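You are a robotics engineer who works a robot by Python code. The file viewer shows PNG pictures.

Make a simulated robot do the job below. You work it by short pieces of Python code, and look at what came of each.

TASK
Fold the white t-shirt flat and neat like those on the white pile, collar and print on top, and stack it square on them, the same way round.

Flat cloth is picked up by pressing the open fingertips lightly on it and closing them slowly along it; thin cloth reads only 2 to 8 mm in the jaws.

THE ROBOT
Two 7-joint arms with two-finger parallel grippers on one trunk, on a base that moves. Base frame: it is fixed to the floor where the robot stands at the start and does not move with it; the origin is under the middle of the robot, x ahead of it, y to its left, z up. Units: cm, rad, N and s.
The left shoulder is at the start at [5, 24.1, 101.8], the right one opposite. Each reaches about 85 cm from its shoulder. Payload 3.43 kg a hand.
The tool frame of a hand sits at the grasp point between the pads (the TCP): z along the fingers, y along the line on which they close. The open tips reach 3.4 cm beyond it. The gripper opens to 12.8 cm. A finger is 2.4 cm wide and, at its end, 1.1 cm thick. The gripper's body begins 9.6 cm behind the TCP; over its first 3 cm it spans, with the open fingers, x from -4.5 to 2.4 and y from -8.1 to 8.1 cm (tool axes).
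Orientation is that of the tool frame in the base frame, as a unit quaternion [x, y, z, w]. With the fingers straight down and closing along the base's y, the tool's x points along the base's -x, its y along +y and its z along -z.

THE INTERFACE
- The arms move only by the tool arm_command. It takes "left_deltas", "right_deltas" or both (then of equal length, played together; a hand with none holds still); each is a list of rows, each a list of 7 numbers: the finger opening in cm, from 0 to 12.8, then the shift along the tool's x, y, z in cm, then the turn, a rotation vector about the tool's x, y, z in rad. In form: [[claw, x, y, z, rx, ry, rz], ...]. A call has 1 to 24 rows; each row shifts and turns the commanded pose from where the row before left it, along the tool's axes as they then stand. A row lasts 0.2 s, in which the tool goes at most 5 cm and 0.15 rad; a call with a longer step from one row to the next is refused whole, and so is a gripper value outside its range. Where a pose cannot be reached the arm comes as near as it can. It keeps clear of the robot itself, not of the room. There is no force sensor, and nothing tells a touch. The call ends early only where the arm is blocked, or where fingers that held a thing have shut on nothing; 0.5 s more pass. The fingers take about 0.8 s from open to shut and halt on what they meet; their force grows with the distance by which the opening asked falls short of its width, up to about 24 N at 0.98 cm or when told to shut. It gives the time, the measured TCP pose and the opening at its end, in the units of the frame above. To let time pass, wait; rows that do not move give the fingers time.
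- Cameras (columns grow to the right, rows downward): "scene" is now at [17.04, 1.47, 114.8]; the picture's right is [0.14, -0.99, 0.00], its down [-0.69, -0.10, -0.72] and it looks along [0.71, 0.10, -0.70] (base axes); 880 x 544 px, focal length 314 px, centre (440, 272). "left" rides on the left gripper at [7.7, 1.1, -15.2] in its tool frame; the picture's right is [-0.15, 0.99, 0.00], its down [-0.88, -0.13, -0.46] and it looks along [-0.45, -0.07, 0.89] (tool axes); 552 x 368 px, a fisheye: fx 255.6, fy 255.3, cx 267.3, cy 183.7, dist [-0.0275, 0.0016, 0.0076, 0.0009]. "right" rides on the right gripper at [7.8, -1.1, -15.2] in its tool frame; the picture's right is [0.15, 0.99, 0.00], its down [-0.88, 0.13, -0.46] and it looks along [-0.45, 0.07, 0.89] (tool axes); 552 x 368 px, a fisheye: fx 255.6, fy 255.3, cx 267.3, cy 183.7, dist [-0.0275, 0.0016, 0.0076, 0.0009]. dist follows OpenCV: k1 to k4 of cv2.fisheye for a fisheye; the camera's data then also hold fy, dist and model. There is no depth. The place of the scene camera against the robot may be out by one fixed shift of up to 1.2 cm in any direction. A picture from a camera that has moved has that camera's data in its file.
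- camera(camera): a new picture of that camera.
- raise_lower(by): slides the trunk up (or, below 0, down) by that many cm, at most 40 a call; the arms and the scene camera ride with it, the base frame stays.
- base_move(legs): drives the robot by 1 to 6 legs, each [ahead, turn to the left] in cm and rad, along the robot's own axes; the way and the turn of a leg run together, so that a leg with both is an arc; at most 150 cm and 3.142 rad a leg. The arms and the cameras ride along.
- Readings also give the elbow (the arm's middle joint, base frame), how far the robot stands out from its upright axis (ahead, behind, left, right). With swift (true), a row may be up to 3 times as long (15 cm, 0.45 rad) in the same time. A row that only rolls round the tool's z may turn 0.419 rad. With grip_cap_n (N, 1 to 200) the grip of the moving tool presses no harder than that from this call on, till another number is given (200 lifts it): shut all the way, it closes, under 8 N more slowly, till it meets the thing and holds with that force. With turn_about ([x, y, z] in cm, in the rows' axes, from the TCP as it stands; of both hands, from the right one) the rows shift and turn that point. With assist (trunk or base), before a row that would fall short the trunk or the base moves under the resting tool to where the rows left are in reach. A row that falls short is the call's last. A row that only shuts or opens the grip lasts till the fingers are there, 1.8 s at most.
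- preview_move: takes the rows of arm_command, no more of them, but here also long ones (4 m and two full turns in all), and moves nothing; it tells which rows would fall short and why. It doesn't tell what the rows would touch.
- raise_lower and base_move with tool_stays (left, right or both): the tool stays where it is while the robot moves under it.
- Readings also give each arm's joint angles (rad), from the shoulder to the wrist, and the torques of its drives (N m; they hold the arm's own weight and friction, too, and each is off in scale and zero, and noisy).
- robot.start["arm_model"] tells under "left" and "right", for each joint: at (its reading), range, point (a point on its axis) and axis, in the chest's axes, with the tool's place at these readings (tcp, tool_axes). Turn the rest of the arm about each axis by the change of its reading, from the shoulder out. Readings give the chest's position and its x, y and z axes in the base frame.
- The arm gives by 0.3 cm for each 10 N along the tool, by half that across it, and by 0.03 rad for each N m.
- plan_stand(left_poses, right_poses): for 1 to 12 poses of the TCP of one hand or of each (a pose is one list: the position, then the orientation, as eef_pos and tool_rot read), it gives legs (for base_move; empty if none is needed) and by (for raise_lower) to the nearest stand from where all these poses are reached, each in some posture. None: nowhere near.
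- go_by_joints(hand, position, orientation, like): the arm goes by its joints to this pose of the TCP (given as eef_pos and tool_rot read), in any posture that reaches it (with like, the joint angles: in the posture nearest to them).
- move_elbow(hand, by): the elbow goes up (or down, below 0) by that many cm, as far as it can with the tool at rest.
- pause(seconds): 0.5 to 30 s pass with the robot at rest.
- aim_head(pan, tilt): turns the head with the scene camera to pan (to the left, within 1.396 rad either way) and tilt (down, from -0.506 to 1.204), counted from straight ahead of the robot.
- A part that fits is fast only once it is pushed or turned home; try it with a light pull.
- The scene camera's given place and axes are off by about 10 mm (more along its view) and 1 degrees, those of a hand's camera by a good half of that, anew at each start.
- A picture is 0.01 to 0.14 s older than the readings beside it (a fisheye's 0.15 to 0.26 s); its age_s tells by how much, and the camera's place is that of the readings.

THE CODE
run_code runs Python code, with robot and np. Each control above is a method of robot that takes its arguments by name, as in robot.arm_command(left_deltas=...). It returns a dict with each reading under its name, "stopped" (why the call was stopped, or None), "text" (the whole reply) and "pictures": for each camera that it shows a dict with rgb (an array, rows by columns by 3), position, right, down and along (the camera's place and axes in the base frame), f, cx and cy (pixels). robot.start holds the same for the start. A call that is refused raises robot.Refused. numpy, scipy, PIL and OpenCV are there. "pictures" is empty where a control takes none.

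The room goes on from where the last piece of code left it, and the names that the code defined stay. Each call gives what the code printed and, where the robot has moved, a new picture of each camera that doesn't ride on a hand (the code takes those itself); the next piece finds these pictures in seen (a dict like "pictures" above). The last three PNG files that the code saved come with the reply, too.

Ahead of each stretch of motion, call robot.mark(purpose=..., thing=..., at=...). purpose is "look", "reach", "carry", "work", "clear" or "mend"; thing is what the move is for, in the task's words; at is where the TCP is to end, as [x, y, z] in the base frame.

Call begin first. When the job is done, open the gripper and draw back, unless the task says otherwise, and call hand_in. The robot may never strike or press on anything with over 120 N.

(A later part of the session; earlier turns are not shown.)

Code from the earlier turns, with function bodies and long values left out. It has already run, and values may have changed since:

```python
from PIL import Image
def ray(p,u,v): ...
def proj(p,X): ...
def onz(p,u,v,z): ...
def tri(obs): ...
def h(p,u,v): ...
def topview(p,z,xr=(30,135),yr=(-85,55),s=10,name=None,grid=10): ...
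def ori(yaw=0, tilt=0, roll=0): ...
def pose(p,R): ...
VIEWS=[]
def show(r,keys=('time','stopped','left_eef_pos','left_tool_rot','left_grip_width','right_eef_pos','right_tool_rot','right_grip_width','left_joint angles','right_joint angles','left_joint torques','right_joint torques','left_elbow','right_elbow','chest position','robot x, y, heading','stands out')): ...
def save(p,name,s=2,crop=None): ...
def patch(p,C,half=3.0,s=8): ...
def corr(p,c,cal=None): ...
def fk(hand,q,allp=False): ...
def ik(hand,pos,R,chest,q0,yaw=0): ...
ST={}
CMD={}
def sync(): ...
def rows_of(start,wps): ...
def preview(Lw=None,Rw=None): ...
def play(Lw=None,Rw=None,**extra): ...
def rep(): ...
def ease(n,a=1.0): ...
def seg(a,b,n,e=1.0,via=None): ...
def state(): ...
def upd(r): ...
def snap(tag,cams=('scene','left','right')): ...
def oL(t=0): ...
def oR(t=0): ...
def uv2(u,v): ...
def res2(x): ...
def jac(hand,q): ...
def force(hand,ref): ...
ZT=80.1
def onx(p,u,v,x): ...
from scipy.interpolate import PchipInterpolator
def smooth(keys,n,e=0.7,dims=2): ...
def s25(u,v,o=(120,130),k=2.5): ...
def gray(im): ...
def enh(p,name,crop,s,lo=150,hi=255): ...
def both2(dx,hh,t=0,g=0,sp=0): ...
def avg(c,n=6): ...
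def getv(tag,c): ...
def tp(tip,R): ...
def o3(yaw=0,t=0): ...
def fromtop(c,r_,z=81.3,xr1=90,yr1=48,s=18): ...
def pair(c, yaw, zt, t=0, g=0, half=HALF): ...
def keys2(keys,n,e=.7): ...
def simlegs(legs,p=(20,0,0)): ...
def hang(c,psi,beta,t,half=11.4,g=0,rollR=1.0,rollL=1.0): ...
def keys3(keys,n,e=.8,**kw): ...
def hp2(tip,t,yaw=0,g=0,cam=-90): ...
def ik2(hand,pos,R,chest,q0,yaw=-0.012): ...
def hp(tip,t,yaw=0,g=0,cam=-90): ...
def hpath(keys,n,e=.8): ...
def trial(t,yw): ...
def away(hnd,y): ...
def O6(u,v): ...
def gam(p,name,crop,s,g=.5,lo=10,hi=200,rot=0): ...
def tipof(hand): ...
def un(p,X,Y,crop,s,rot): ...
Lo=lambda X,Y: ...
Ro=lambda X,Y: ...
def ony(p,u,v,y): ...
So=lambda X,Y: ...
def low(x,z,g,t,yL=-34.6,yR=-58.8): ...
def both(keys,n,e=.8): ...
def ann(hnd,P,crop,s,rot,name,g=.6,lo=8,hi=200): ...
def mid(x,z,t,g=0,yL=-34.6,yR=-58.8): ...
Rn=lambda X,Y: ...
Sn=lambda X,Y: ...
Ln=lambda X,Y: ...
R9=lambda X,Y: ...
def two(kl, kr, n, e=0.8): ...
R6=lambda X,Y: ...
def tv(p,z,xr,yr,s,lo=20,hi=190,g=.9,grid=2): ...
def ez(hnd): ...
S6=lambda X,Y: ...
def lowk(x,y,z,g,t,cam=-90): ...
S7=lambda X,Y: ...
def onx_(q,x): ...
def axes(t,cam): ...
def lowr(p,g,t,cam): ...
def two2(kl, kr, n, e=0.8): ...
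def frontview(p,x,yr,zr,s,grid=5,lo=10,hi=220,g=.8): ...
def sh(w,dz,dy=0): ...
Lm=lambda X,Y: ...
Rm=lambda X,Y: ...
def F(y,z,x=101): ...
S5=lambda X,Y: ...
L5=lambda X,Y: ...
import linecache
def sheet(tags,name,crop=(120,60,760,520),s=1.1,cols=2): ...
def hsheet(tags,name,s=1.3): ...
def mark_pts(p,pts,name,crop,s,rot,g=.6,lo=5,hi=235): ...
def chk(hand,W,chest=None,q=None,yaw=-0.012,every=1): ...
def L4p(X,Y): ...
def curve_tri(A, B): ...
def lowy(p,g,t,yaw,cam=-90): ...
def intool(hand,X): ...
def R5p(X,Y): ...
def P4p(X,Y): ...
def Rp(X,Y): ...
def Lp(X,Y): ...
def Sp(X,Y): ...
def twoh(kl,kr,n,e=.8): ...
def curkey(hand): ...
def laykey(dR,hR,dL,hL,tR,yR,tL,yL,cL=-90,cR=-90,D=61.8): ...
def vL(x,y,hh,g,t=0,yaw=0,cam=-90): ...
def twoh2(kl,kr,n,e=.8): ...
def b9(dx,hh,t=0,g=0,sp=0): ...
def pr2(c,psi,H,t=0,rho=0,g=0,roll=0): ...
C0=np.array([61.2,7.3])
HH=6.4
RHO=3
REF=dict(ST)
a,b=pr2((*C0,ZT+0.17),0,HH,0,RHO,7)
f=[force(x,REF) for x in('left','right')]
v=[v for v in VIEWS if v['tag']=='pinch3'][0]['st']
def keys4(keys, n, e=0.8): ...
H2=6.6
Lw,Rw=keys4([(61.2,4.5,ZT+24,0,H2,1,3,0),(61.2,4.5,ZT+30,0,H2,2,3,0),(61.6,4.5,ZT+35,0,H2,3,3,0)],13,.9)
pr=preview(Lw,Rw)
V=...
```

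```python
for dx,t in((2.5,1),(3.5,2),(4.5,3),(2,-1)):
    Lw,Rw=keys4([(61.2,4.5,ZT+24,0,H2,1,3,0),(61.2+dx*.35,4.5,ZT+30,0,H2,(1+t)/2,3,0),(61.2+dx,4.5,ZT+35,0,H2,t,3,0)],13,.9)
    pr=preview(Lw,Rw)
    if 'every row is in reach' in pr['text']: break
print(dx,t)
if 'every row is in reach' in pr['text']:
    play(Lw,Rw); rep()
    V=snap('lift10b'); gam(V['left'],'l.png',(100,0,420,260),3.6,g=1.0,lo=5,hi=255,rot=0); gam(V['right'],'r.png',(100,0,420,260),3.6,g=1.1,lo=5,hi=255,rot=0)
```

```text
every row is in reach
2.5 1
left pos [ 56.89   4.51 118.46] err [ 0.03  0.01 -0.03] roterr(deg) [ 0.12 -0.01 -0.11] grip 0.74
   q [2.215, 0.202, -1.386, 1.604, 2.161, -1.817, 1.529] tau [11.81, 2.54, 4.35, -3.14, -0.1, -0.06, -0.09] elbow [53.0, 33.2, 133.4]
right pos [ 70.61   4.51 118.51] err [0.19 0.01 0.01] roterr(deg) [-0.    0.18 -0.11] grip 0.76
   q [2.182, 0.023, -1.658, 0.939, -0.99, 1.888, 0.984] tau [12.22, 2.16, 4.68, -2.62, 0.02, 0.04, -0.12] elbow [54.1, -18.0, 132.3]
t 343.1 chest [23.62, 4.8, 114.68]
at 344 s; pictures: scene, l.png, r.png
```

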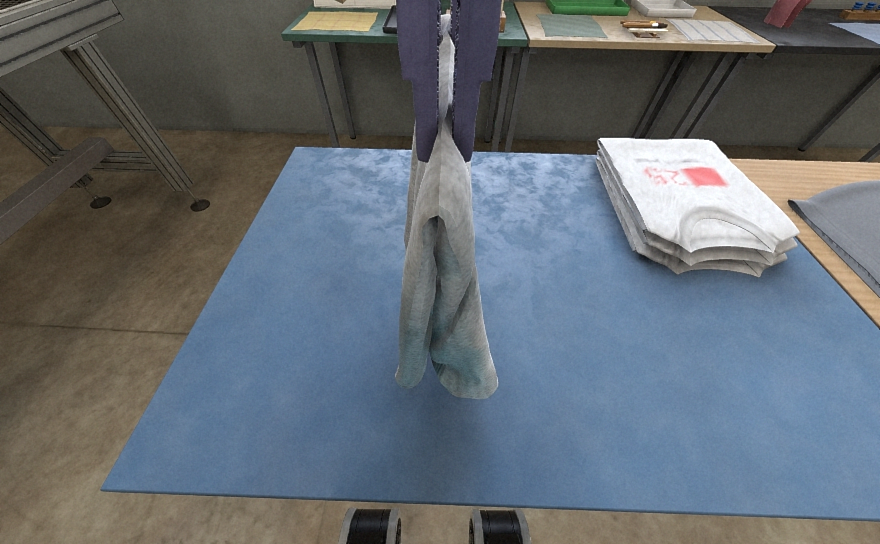

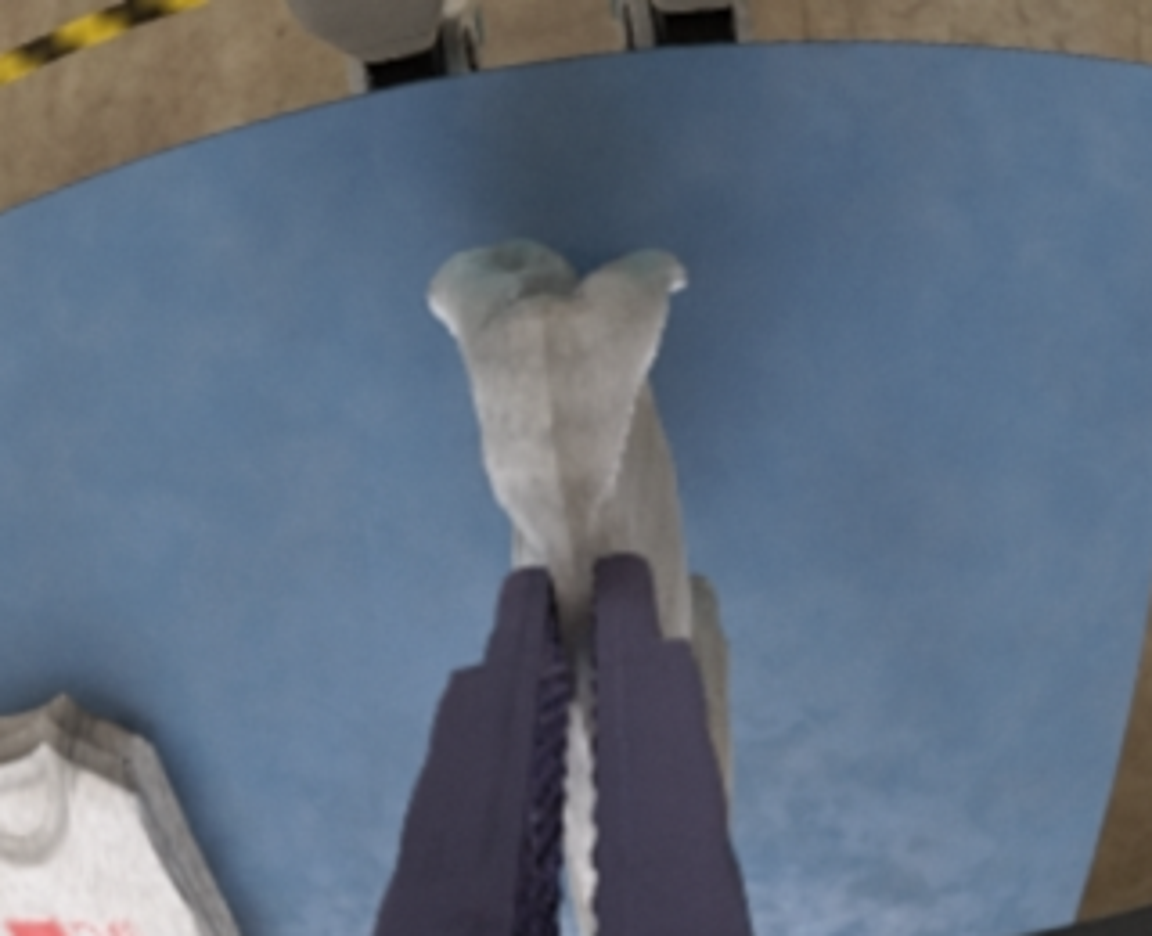

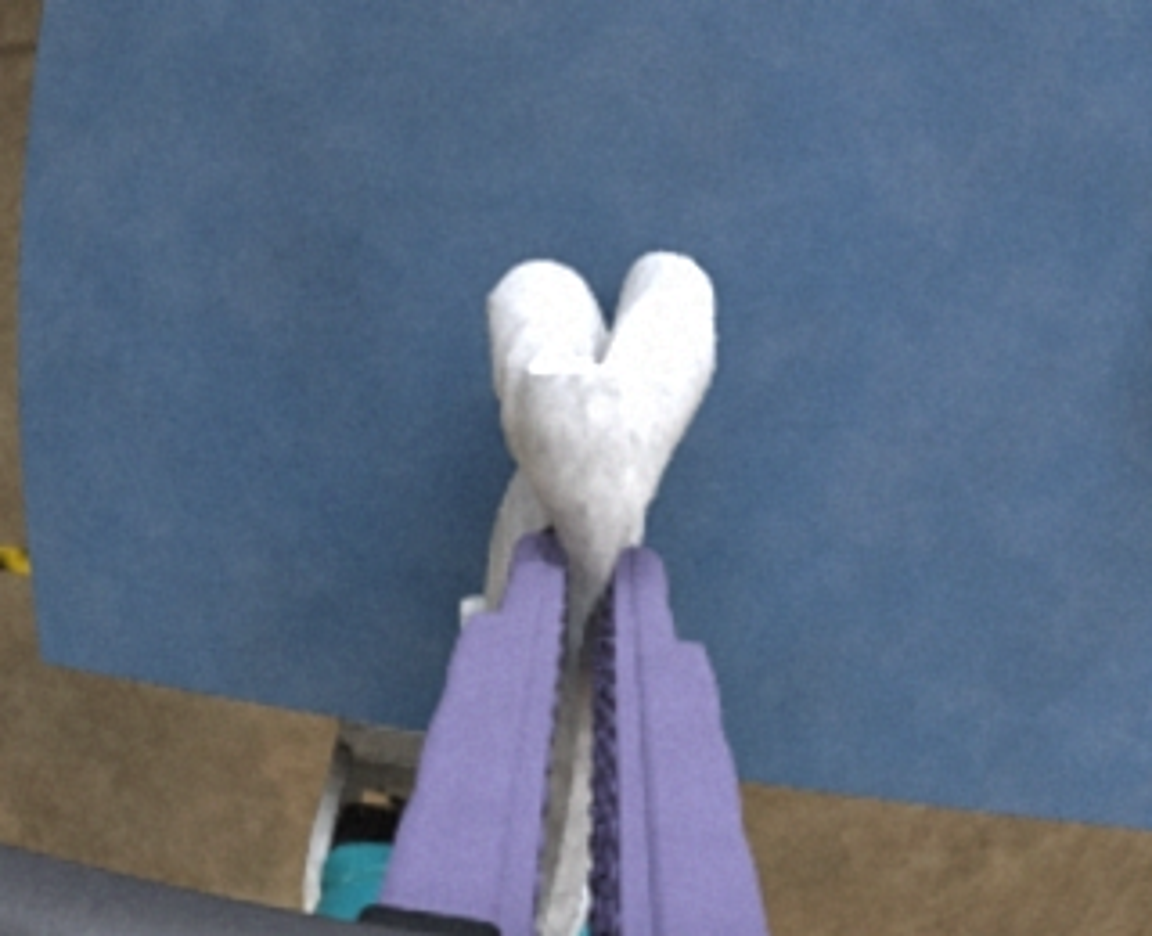

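```python
Sv=avg('scene',4); gam(Sv,'s.png',(340,130,560,420),4.2,g=.8,lo=20,hi=220)
Lw,Rw=keys4([(63.7,4.5,ZT+35,0,H2,1,3,0),(65,4.5,ZT+36,-15,H2,8,3,0),(67,4.7,ZT+38,-47,H2,20,3,0),(69,4.8,ZT+41,-90,H2,32,3,0)],24,1.0)
chk('left',Lw,yaw=0,every=6);chk('right',Rw,yaw=0,every=6)
pr=preview(Lw,Rw)
```

```text
0 [ 57.1   4.5 115.1] [ 2.33  0.22 -1.52  1.61  2.25 -1.72  1.45] err 0.0 elbow [ 51.  34. 136.]
6 [ 58.9   6.5 116.3] [ 2.36  0.3  -1.5   1.7   2.16 -1.71  1.16] err 0.0 elbow [ 50.  36. 136.]
12 [ 62.9   9.7 118.3] [ 2.35  0.42 -1.46  1.79  1.98 -1.71  0.57] err 0.0 elbow [ 49.  40. 135.]
18 [ 67.4  11.3 120.3] [ 2.31  0.46 -1.44  1.77  1.82 -1.71 -0.04] err 0.0 elbow [ 50.  41. 134.]
23 [ 69.   11.4 121.1] [ 2.3   0.46 -1.43  1.74  1.78 -1.7  -0.26] err 0.0 elbow [ 50.  41. 134.]
0 [ 70.3   4.5 115.1] [ 2.33 -0.   -1.95  0.96 -0.72  1.76  0.9 ] err 0.0 elbow [ 52. -17. 136.]
6 [ 71.5   2.5 116.3] [ 2.49  0.07 -2.1   1.14 -0.66  1.58  1.16] err 0.0 elbow [ 48. -20. 139.]
12 [ 71.4  -0.3 118.3] [ 2.67  0.22 -2.15  1.45 -0.74  1.35  1.78] err 0.0 elbow [ 43. -24. 142.]
18 [ 69.8  -1.7 120.3] [ 2.67  0.39 -1.95  1.68 -1.01  1.36  2.52] err 0.0 elbow [ 43. -29. 141.]
23 [ 69.   -1.8 121.1] [ 2.69  0.42 -1.92  1.74 -1.06  1.36  2.76] err 0.0 elbow [ 42. -30. 141.]
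every row is in reach
at 344 s; pictures: scene, s.png
```

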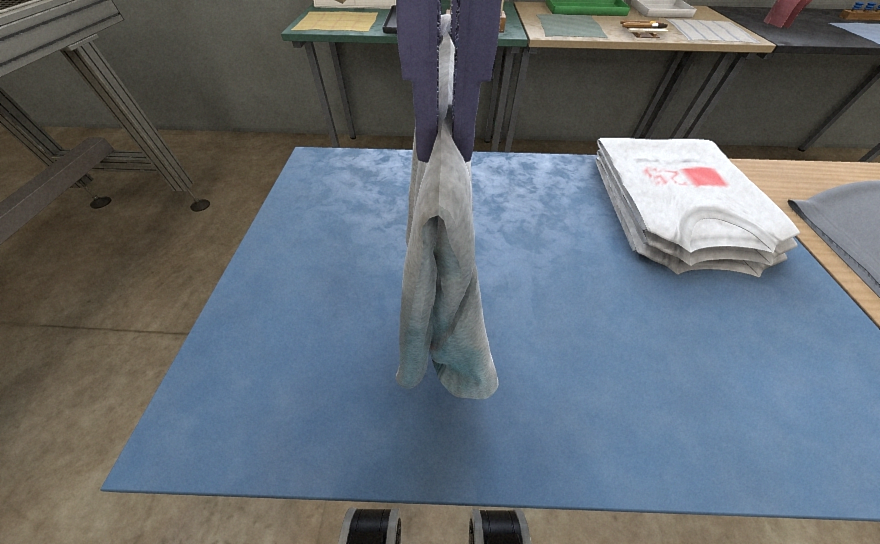

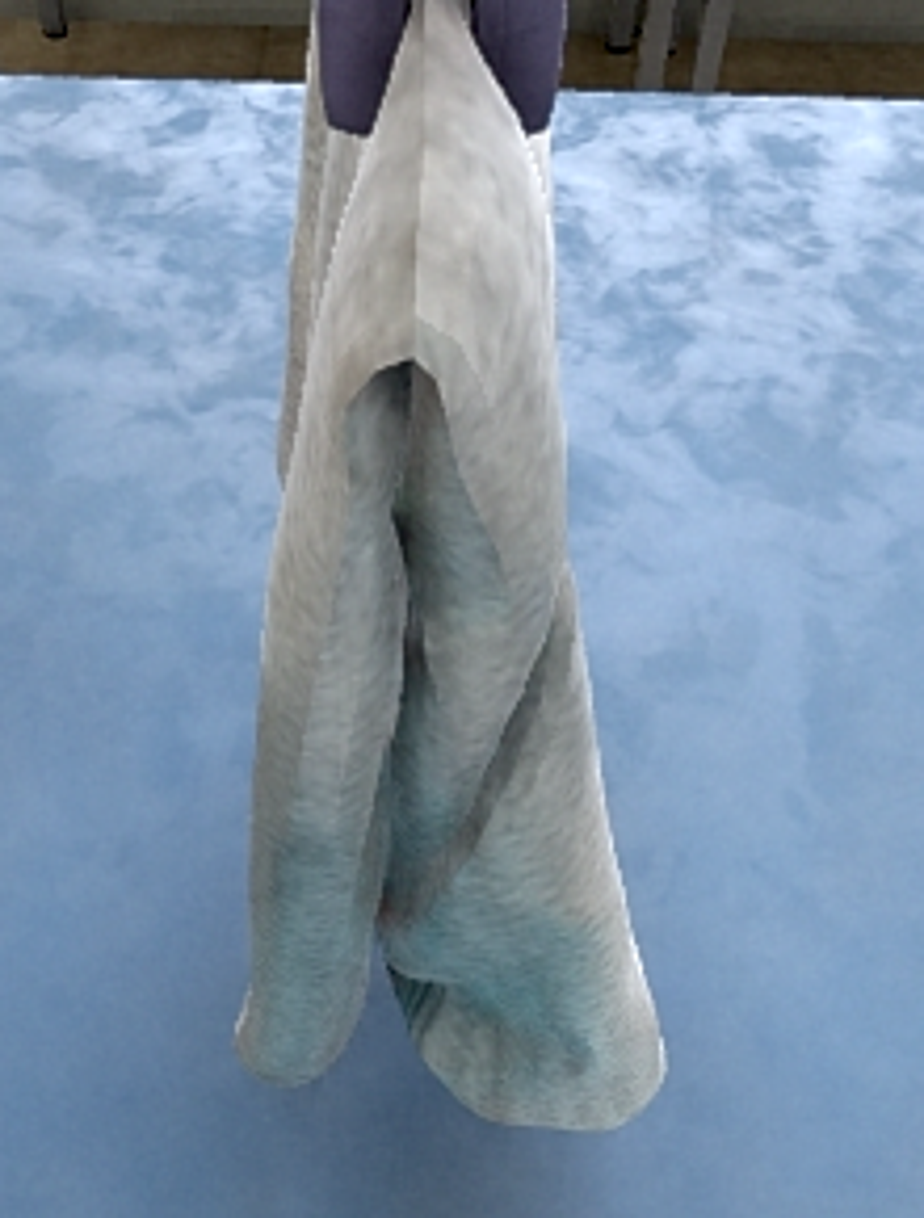

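```python
robot.mark(purpose='carry',thing='white t-shirt',at=[float(v) for v in Lw[-1][0]])
play(Lw,Rw); rep()
V=snap('turn10'); gam(V['left'],'l.png',(100,0,500,300),3,g=1.0,lo=5,hi=255,rot=0); gam(V['right'],'r.png',(60,0,460,300),3,g=1.0,lo=5,hi=255,rot=0)
Sv=avg('scene',3); Image.fromarray(frontview(Sv,68.5,(-16,26),(82,124),24)).save('f.png')
```

```text
left pos [ 67.19  11.58 123.95] err [-0.01  0.   -0.03] roterr(deg) [-0.14 -0.1   0.06] grip 0.71
   q [2.238, 0.449, -1.354, 1.745, 1.728, -1.759, -0.239] tau [11.35, 1.82, 4.5, -2.82, -0.66, 0.2, -0.11] elbow [51.0, 40.6, 132.8]
right pos [ 67.38  -2.01 123.97] err [ 0.18 -0.03 -0.01] roterr(deg) [-0.05 -0.01  0.3 ] grip 0.76
   q [2.602, 0.442, -1.81, 1.735, -1.134, 1.433, 2.787] tau [7.79, 0.61, 4.78, -4.8, -0.41, -0.12, -0.17] elbow [43.8, -30.8, 139.2]
t 349.4 chest [23.61, 4.79, 114.71]
at 351 s; pictures: scene, l.png, r.png, f.png
```

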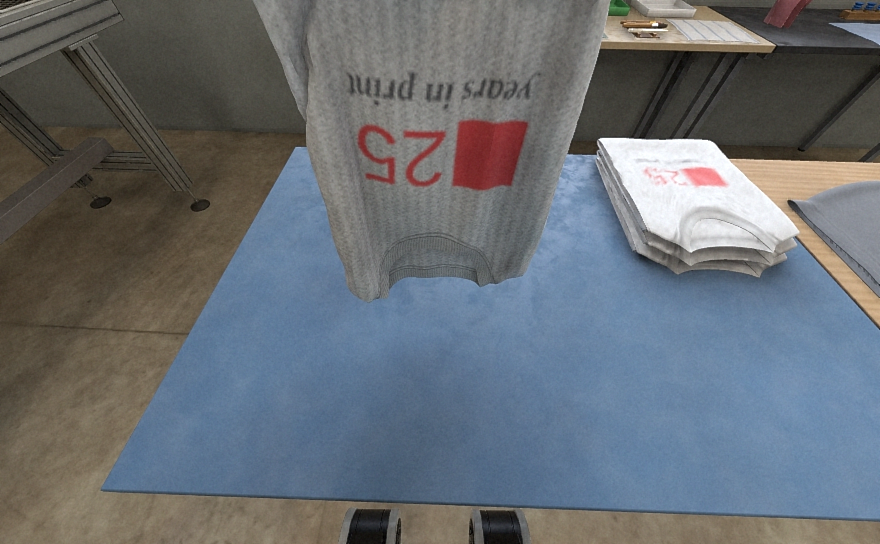

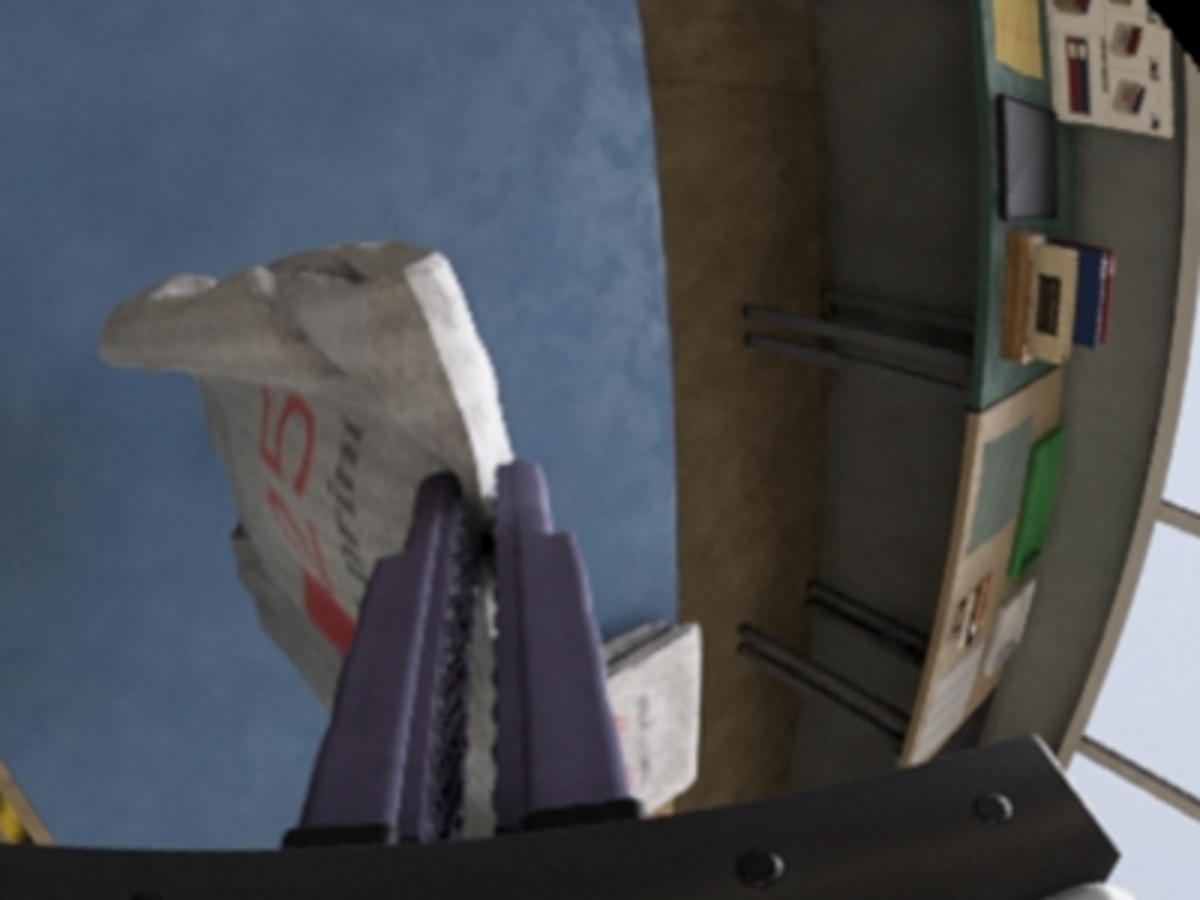

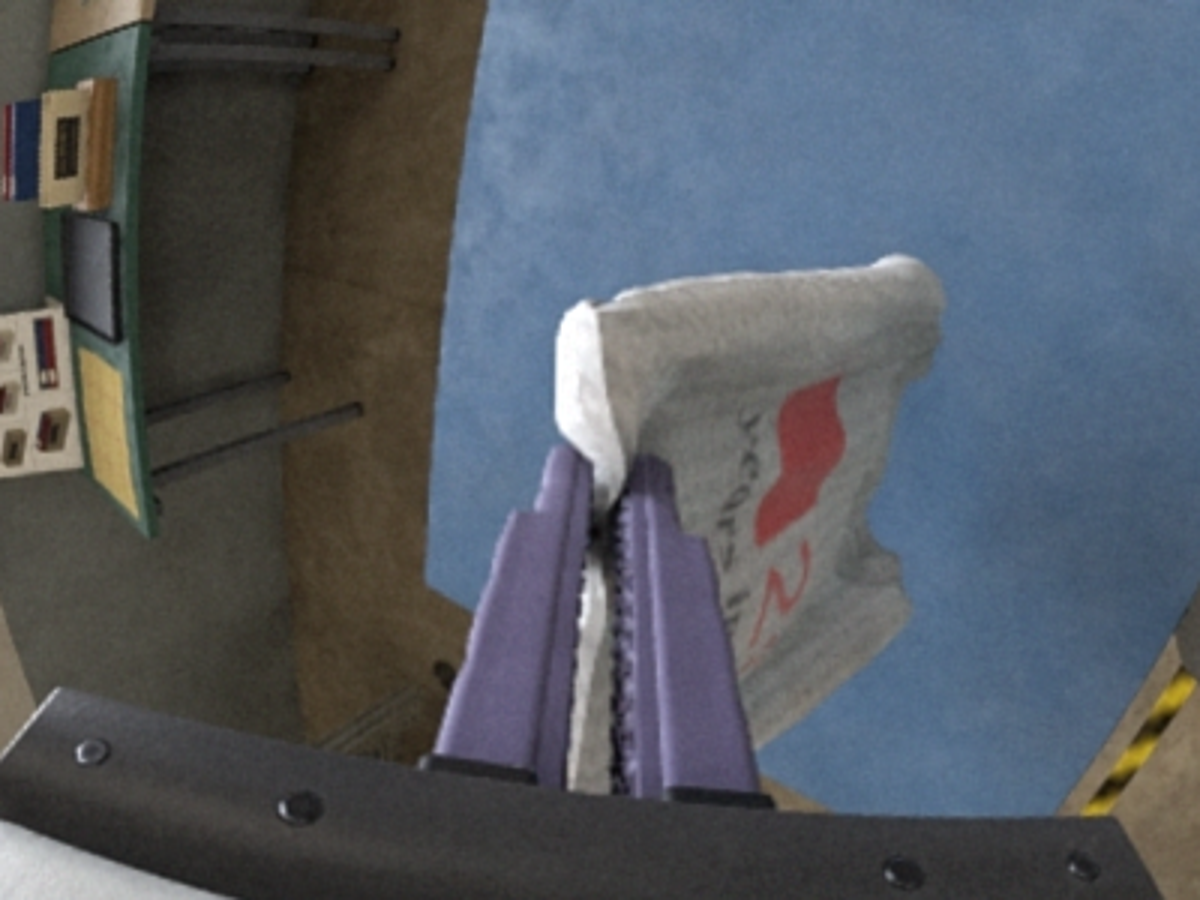

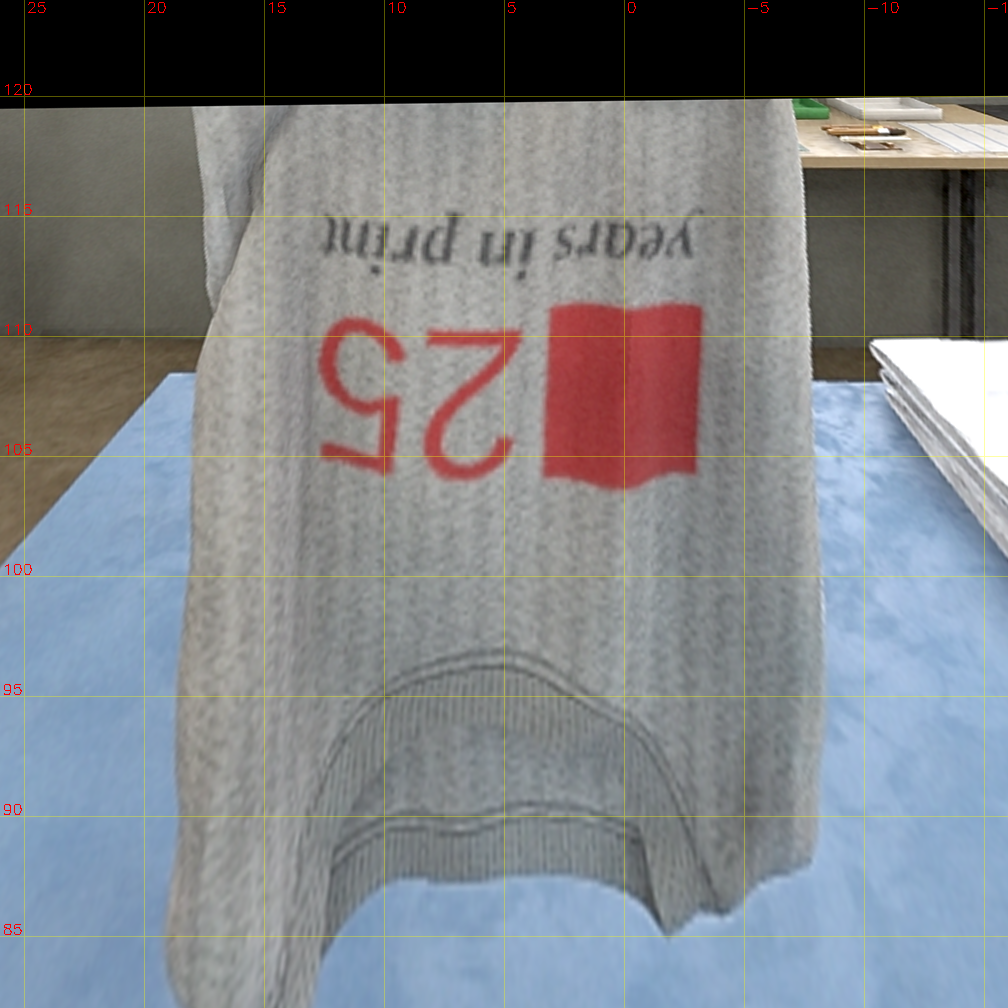

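```python
p0=tuple(ST['robot x, y, heading']); print(p0)
legs=[[-14,-0.55],[8,-0.97],[38,0],[14,1.52],[2.5,0]]
x,y,th=simlegs(legs,p0); legs[2][0]+=(y+46.6)/np.sin(1.52); print(); x,y,th=simlegs(legs,p0)
legs[4][0]+=27.3-x; print(legs)
robot.mark(purpose='carry',thing='white t-shirt (to the white pile)',at=[71,-40,124])
r=upd(robot.base_move(legs=[[float(a),float(b)] for a,b in legs])); print(r['stopped']); sync(); rep(); print(tipof('left'),tipof('right'),ST['robot x, y, heading'])
V=snap('arrive10'); gam(V['left'],'l.png',(100,0,500,300),3,g=1.0,lo=5,hi=255,rot=0); gam(V['right'],'r.png',(60,0,460,300),3,g=1.0,lo=5,hi=255,rot=0)
```

```text
(23.82, 4.33, 0.001)
10.5 8.1 -0.549
14.4 1.5 -1.519
16.4 -36.5 -1.519
25.6 -45.2 0.001
28.1 -45.2 0.001

10.5 8.1 -0.549
14.4 1.5 -1.519
16.5 -37.9 -1.519
25.7 -46.6 0.001
28.2 -46.6 0.001
[[-14, -0.55], [8, -0.97], [np.float64(39.38375665438992), 0], [14, 1.52], [np.float64(1.609535513786053), 0]]
None
left pos [ 70.06 -41.62 123.94] err [0. 0. 0.] roterr(deg) [0. 0. 0.] grip 0.71
   q [2.234, 0.443, -1.351, 1.738, 1.728, -1.765, -0.248] tau [11.75, 0.58, 4.45, -3.46, -0.59, 0.16, 0.02] elbow [55.0, -12.1, 132.8]
right pos [ 69.72 -55.16 124.02] err [0. 0. 0.] roterr(deg) [0. 0. 0.] grip 0.74
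   q [2.616, 0.436, -1.827, 1.73, -1.121, 1.422, 2.779] tau [7.43, 0.03, 4.42, -5.03, -0.52, -0.21, -0.16] elbow [44.8, -82.9, 139.4]
t 361.8 chest [26.22, -46.74, 114.66]
[ 71.84 -41.87 121.06] [ 71.52 -55.05 121.14] [25.97, -46.69, -0.036]
at 363 s; pictures: scene, l.png, r.png
```

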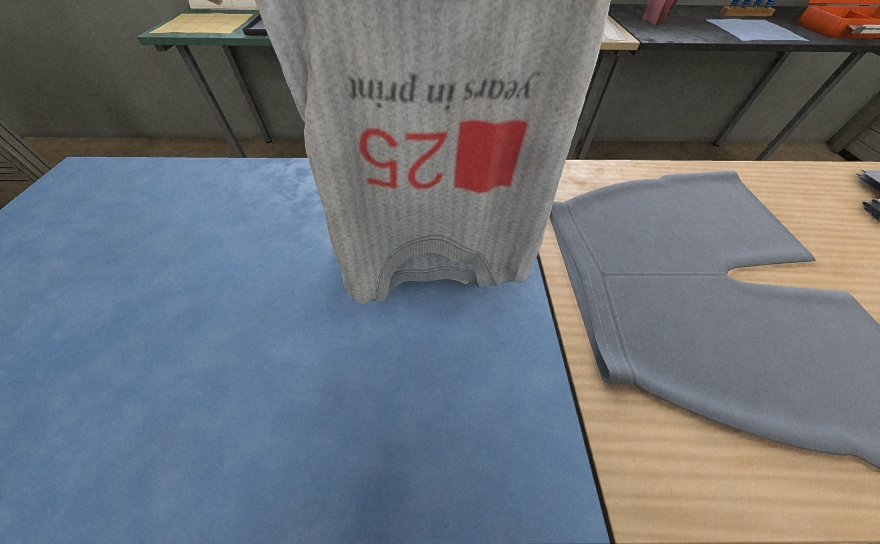

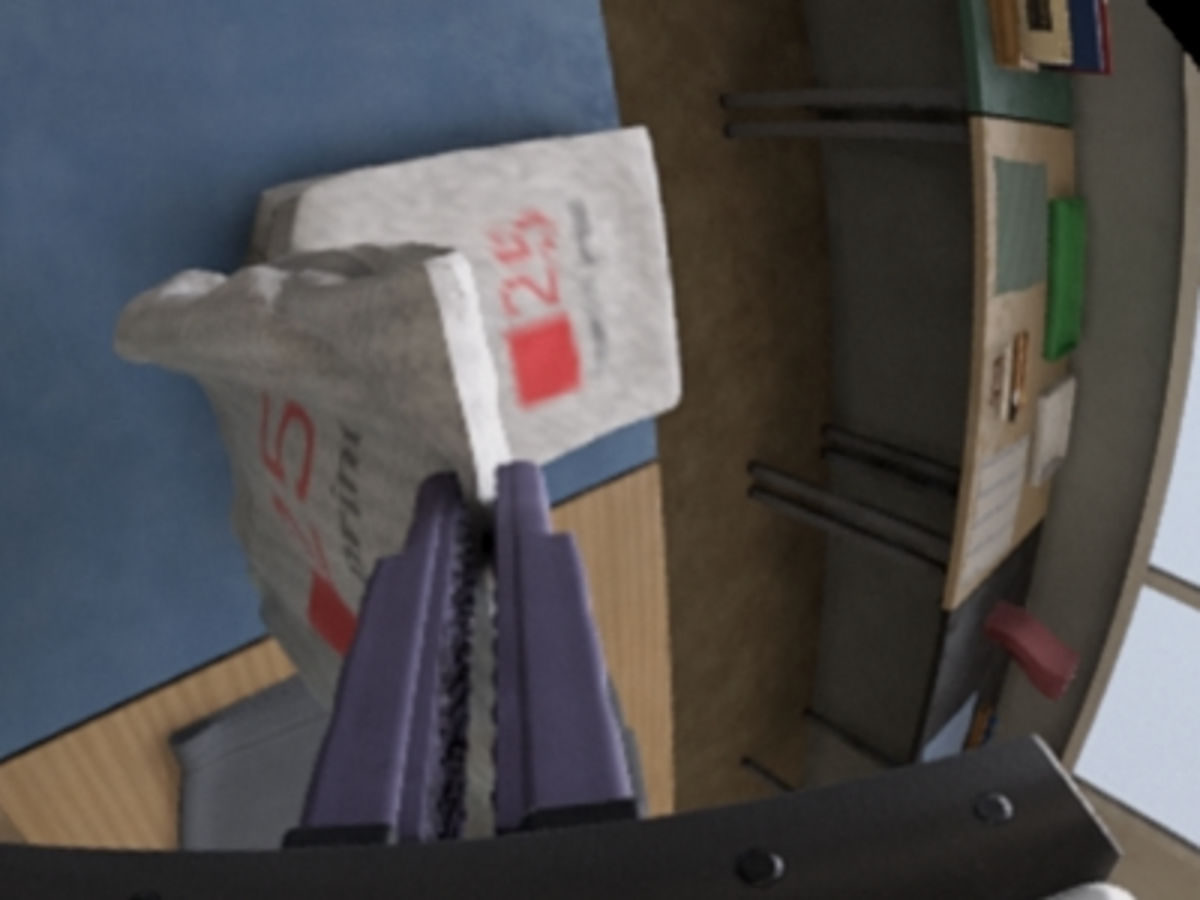

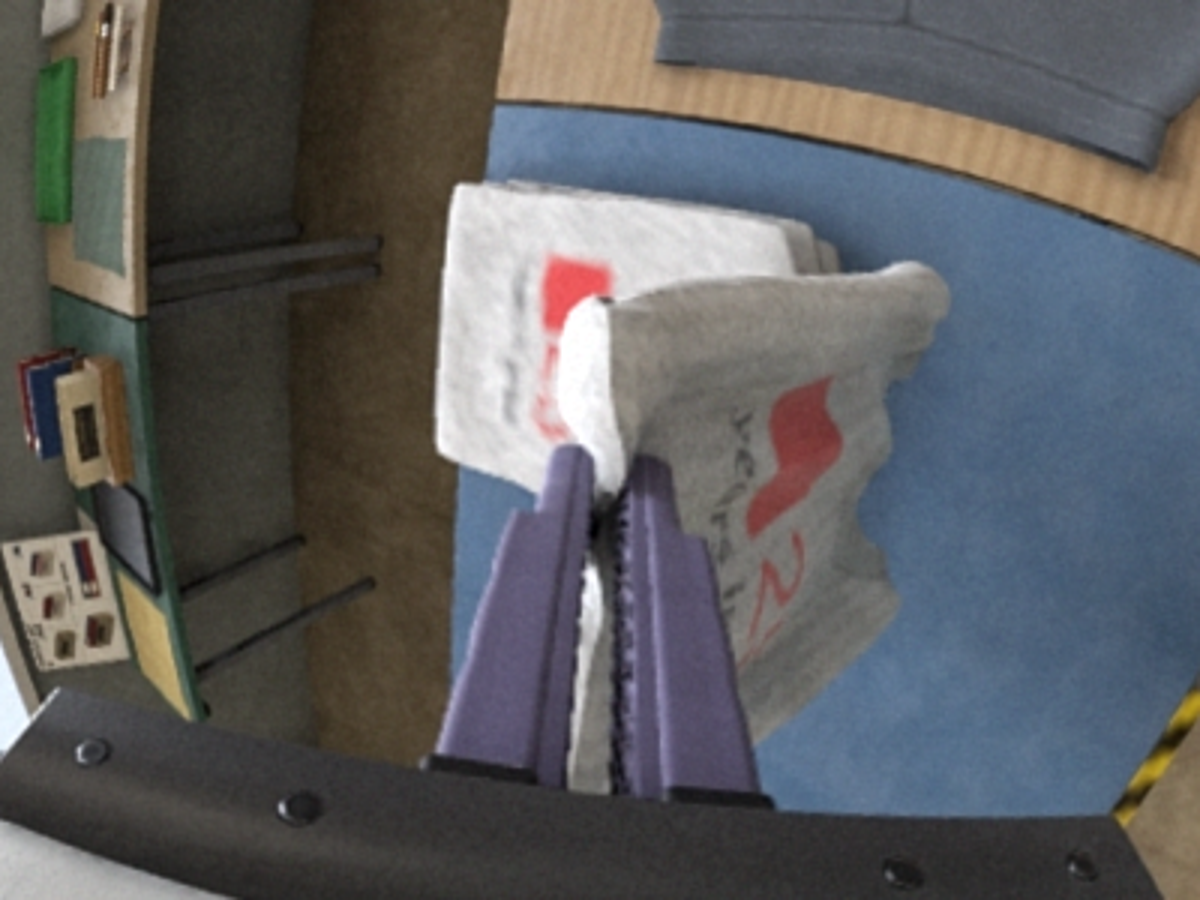

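```python
Lv=avg('left',4);Rv=avg('right',4);Sv=avg('scene',3)
def Lp(X,Y): return un(Lv,X,Y,(100,0,500,300),3,0)
def Rp(X,Y): return un(Rv,X,Y,(60,0,460,300),3,0)
print('far-left',tri([Lp(646,127),Rp(437,453)]),'far-right',tri([Lp(680,402),Rp(457,184)]))
print(onz(*Lp(646,127),85.8),onz(*Lp(680,402),85.8),onz(*Rp(437,453),85.8),onz(*Rp(457,184),85.8))
print('shoulder L',onz(*Lp(302,195),85),'R',onz(*Rp(780,221),85))
print('collar tip R',tri([(Sv,480,287),Rp(893,380)]),'lobe L',tri([(Sv,362,303),Lp(115,345)]))
Image.fromarray(np.hstack([tv(Lv,85.8,(70,118),(-68,-26),14,lo=20,hi=240,grid=5),tv(Rv,85.8,(70,118),(-68,-26),14,lo=20,hi=240,grid=5)])).save('top.png')
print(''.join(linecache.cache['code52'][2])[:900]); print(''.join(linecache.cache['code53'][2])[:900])
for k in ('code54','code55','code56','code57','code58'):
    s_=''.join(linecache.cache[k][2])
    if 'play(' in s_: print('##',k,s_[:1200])
```

```text
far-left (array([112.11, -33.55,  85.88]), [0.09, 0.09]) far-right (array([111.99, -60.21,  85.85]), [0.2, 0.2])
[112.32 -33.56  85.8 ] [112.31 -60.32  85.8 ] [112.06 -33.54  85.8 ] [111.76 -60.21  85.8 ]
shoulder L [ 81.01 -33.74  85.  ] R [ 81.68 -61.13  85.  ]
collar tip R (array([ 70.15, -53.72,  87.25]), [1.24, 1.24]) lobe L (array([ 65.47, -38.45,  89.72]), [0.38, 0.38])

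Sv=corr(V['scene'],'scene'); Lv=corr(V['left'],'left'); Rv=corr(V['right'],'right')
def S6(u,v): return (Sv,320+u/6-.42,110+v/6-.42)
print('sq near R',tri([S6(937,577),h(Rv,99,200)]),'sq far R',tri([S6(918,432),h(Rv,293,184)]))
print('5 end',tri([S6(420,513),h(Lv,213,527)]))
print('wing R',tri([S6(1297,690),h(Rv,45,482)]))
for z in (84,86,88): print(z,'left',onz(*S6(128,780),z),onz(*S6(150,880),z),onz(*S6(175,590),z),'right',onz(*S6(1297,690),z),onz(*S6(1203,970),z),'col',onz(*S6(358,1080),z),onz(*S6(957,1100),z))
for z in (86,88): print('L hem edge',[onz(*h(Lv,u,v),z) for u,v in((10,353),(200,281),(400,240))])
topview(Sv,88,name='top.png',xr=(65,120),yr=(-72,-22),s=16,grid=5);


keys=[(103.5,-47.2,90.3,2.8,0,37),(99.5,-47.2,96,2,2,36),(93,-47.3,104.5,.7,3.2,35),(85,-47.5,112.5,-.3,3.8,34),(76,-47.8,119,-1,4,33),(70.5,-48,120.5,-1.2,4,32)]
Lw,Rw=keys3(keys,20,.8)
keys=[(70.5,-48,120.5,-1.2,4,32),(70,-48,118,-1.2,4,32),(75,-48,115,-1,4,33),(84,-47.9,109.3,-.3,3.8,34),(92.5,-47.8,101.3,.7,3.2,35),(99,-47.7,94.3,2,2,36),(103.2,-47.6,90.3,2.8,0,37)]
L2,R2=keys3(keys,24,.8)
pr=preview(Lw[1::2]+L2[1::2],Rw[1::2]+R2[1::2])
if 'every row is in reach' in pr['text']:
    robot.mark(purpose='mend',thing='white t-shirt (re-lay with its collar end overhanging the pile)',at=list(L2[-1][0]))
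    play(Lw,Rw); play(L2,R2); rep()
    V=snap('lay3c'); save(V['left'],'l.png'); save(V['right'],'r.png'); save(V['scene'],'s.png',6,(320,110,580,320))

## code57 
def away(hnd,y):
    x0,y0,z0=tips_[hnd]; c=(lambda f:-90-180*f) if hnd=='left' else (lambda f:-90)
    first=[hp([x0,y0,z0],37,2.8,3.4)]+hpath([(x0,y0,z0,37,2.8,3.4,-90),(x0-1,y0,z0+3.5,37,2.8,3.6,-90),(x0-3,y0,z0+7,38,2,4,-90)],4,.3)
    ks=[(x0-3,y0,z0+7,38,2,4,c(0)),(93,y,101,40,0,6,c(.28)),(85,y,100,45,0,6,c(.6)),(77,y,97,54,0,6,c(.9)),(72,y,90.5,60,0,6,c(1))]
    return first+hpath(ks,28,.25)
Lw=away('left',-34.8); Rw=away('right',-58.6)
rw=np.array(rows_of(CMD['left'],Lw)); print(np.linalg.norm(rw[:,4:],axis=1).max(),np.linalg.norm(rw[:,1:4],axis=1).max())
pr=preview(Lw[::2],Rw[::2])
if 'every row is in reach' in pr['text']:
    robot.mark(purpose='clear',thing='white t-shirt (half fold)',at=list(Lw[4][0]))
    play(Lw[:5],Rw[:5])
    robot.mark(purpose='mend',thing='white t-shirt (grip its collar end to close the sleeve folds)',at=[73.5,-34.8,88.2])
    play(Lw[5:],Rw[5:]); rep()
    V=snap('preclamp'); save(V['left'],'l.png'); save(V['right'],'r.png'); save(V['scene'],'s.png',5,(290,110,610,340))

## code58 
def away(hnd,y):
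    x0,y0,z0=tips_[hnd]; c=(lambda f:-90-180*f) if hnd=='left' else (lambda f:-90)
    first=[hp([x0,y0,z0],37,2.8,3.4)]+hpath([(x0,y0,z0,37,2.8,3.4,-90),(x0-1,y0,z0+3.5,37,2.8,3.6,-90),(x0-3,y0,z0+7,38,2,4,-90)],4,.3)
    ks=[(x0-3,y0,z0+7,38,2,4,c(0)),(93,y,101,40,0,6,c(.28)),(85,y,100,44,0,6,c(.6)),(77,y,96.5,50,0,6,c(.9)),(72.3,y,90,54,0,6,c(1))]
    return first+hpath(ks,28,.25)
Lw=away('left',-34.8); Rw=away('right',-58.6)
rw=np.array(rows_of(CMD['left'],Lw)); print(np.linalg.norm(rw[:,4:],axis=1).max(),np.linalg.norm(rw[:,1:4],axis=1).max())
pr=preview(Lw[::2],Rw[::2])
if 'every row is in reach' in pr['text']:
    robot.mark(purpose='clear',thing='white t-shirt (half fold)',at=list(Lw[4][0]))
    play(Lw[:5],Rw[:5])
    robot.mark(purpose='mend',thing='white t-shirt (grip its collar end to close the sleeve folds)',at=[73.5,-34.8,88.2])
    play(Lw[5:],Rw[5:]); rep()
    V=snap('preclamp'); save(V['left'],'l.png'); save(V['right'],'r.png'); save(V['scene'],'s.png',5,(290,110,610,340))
at 364 s; pictures: top.png
```

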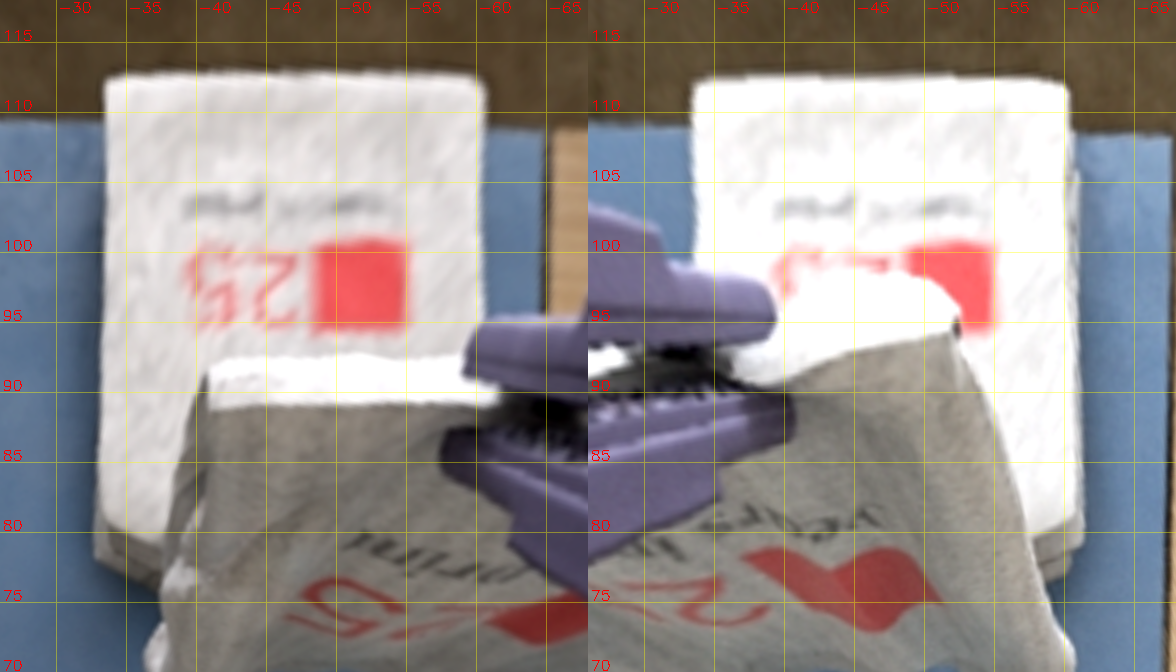

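```python
YC=-47.5
keys=[(71.68,-48.46,121.1,-91.4,H2,32,3,0),(72,-47.9,118,-90.6,H2,32,3,0),(73.5,YC,115.2,-90,H2,32,3,0),(78.5,YC,113.8,-90,H2,32,3,0),(85.5,YC,110,-90,H2,33,3,0),(93,YC,103.2,-90,H2,35,3,0)]
Lw,Rw=keys4(keys,22,.7)
keys2_=[keys[-1],(99.5,YC,96.8,-90,H2,38,3,0),(103.5,YC,92.8,-90,H2,41,3,0)]
L2,R2=keys4(keys2_,10,.7)
L3,R3=keys4([keys2_[-1],(106.8,YC,90,-90,H2,45,3,0)],3,.7)
pr=preview((Lw+L2+L3)[::2],(Rw+R2+R3)[::2])
if 'every row is in reach' in pr['text']:
    robot.mark(purpose='carry',thing='white t-shirt (onto the white pile)',at=[float(v) for v in L3[-1][0]])
    play(Lw,Rw); rep()
    V=snap('lay10a'); gam(V['left'],'l.png',(0,0,440,300),2.8,g=1.0,lo=5,hi=255,rot=0); gam(V['right'],'r.png',(110,0,552,300),2.8,g=1.0,lo=5,hi=255,rot=0); save(V['scene'],'s.png',4,(290,20,600,320))
```

```text
every row is in reach
left pos [ 91.1  -40.75 105.93] err [ 0.05 -0.03 -0.05] roterr(deg) [ 0.3  -0.06 -0.06] grip 0.71
   q [1.827, 0.37, -1.621, 1.386, 1.285, -1.314, -0.489] tau [17.39, 1.3, 5.46, -0.93, -0.64, 0.39, -0.01] elbow [61.2, -14.6, 122.2]
right pos [ 91.08 -54.26 105.88] err [ 0.03  0.02 -0.1 ] roterr(deg) [ 0.03  0.18 -0.17] grip 0.74
   q [2.094, 0.22, -2.058, 1.309, -1.478, 0.997, 2.616] tau [14.12, 1.31, 5.6, -3.42, -0.46, -0.33, -0.12] elbow [57.1, -77.1, 129.3]
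t 368.7 chest [26.25, -46.74, 114.76]
at 369 s; pictures: scene, l.png, r.png, s.png
```

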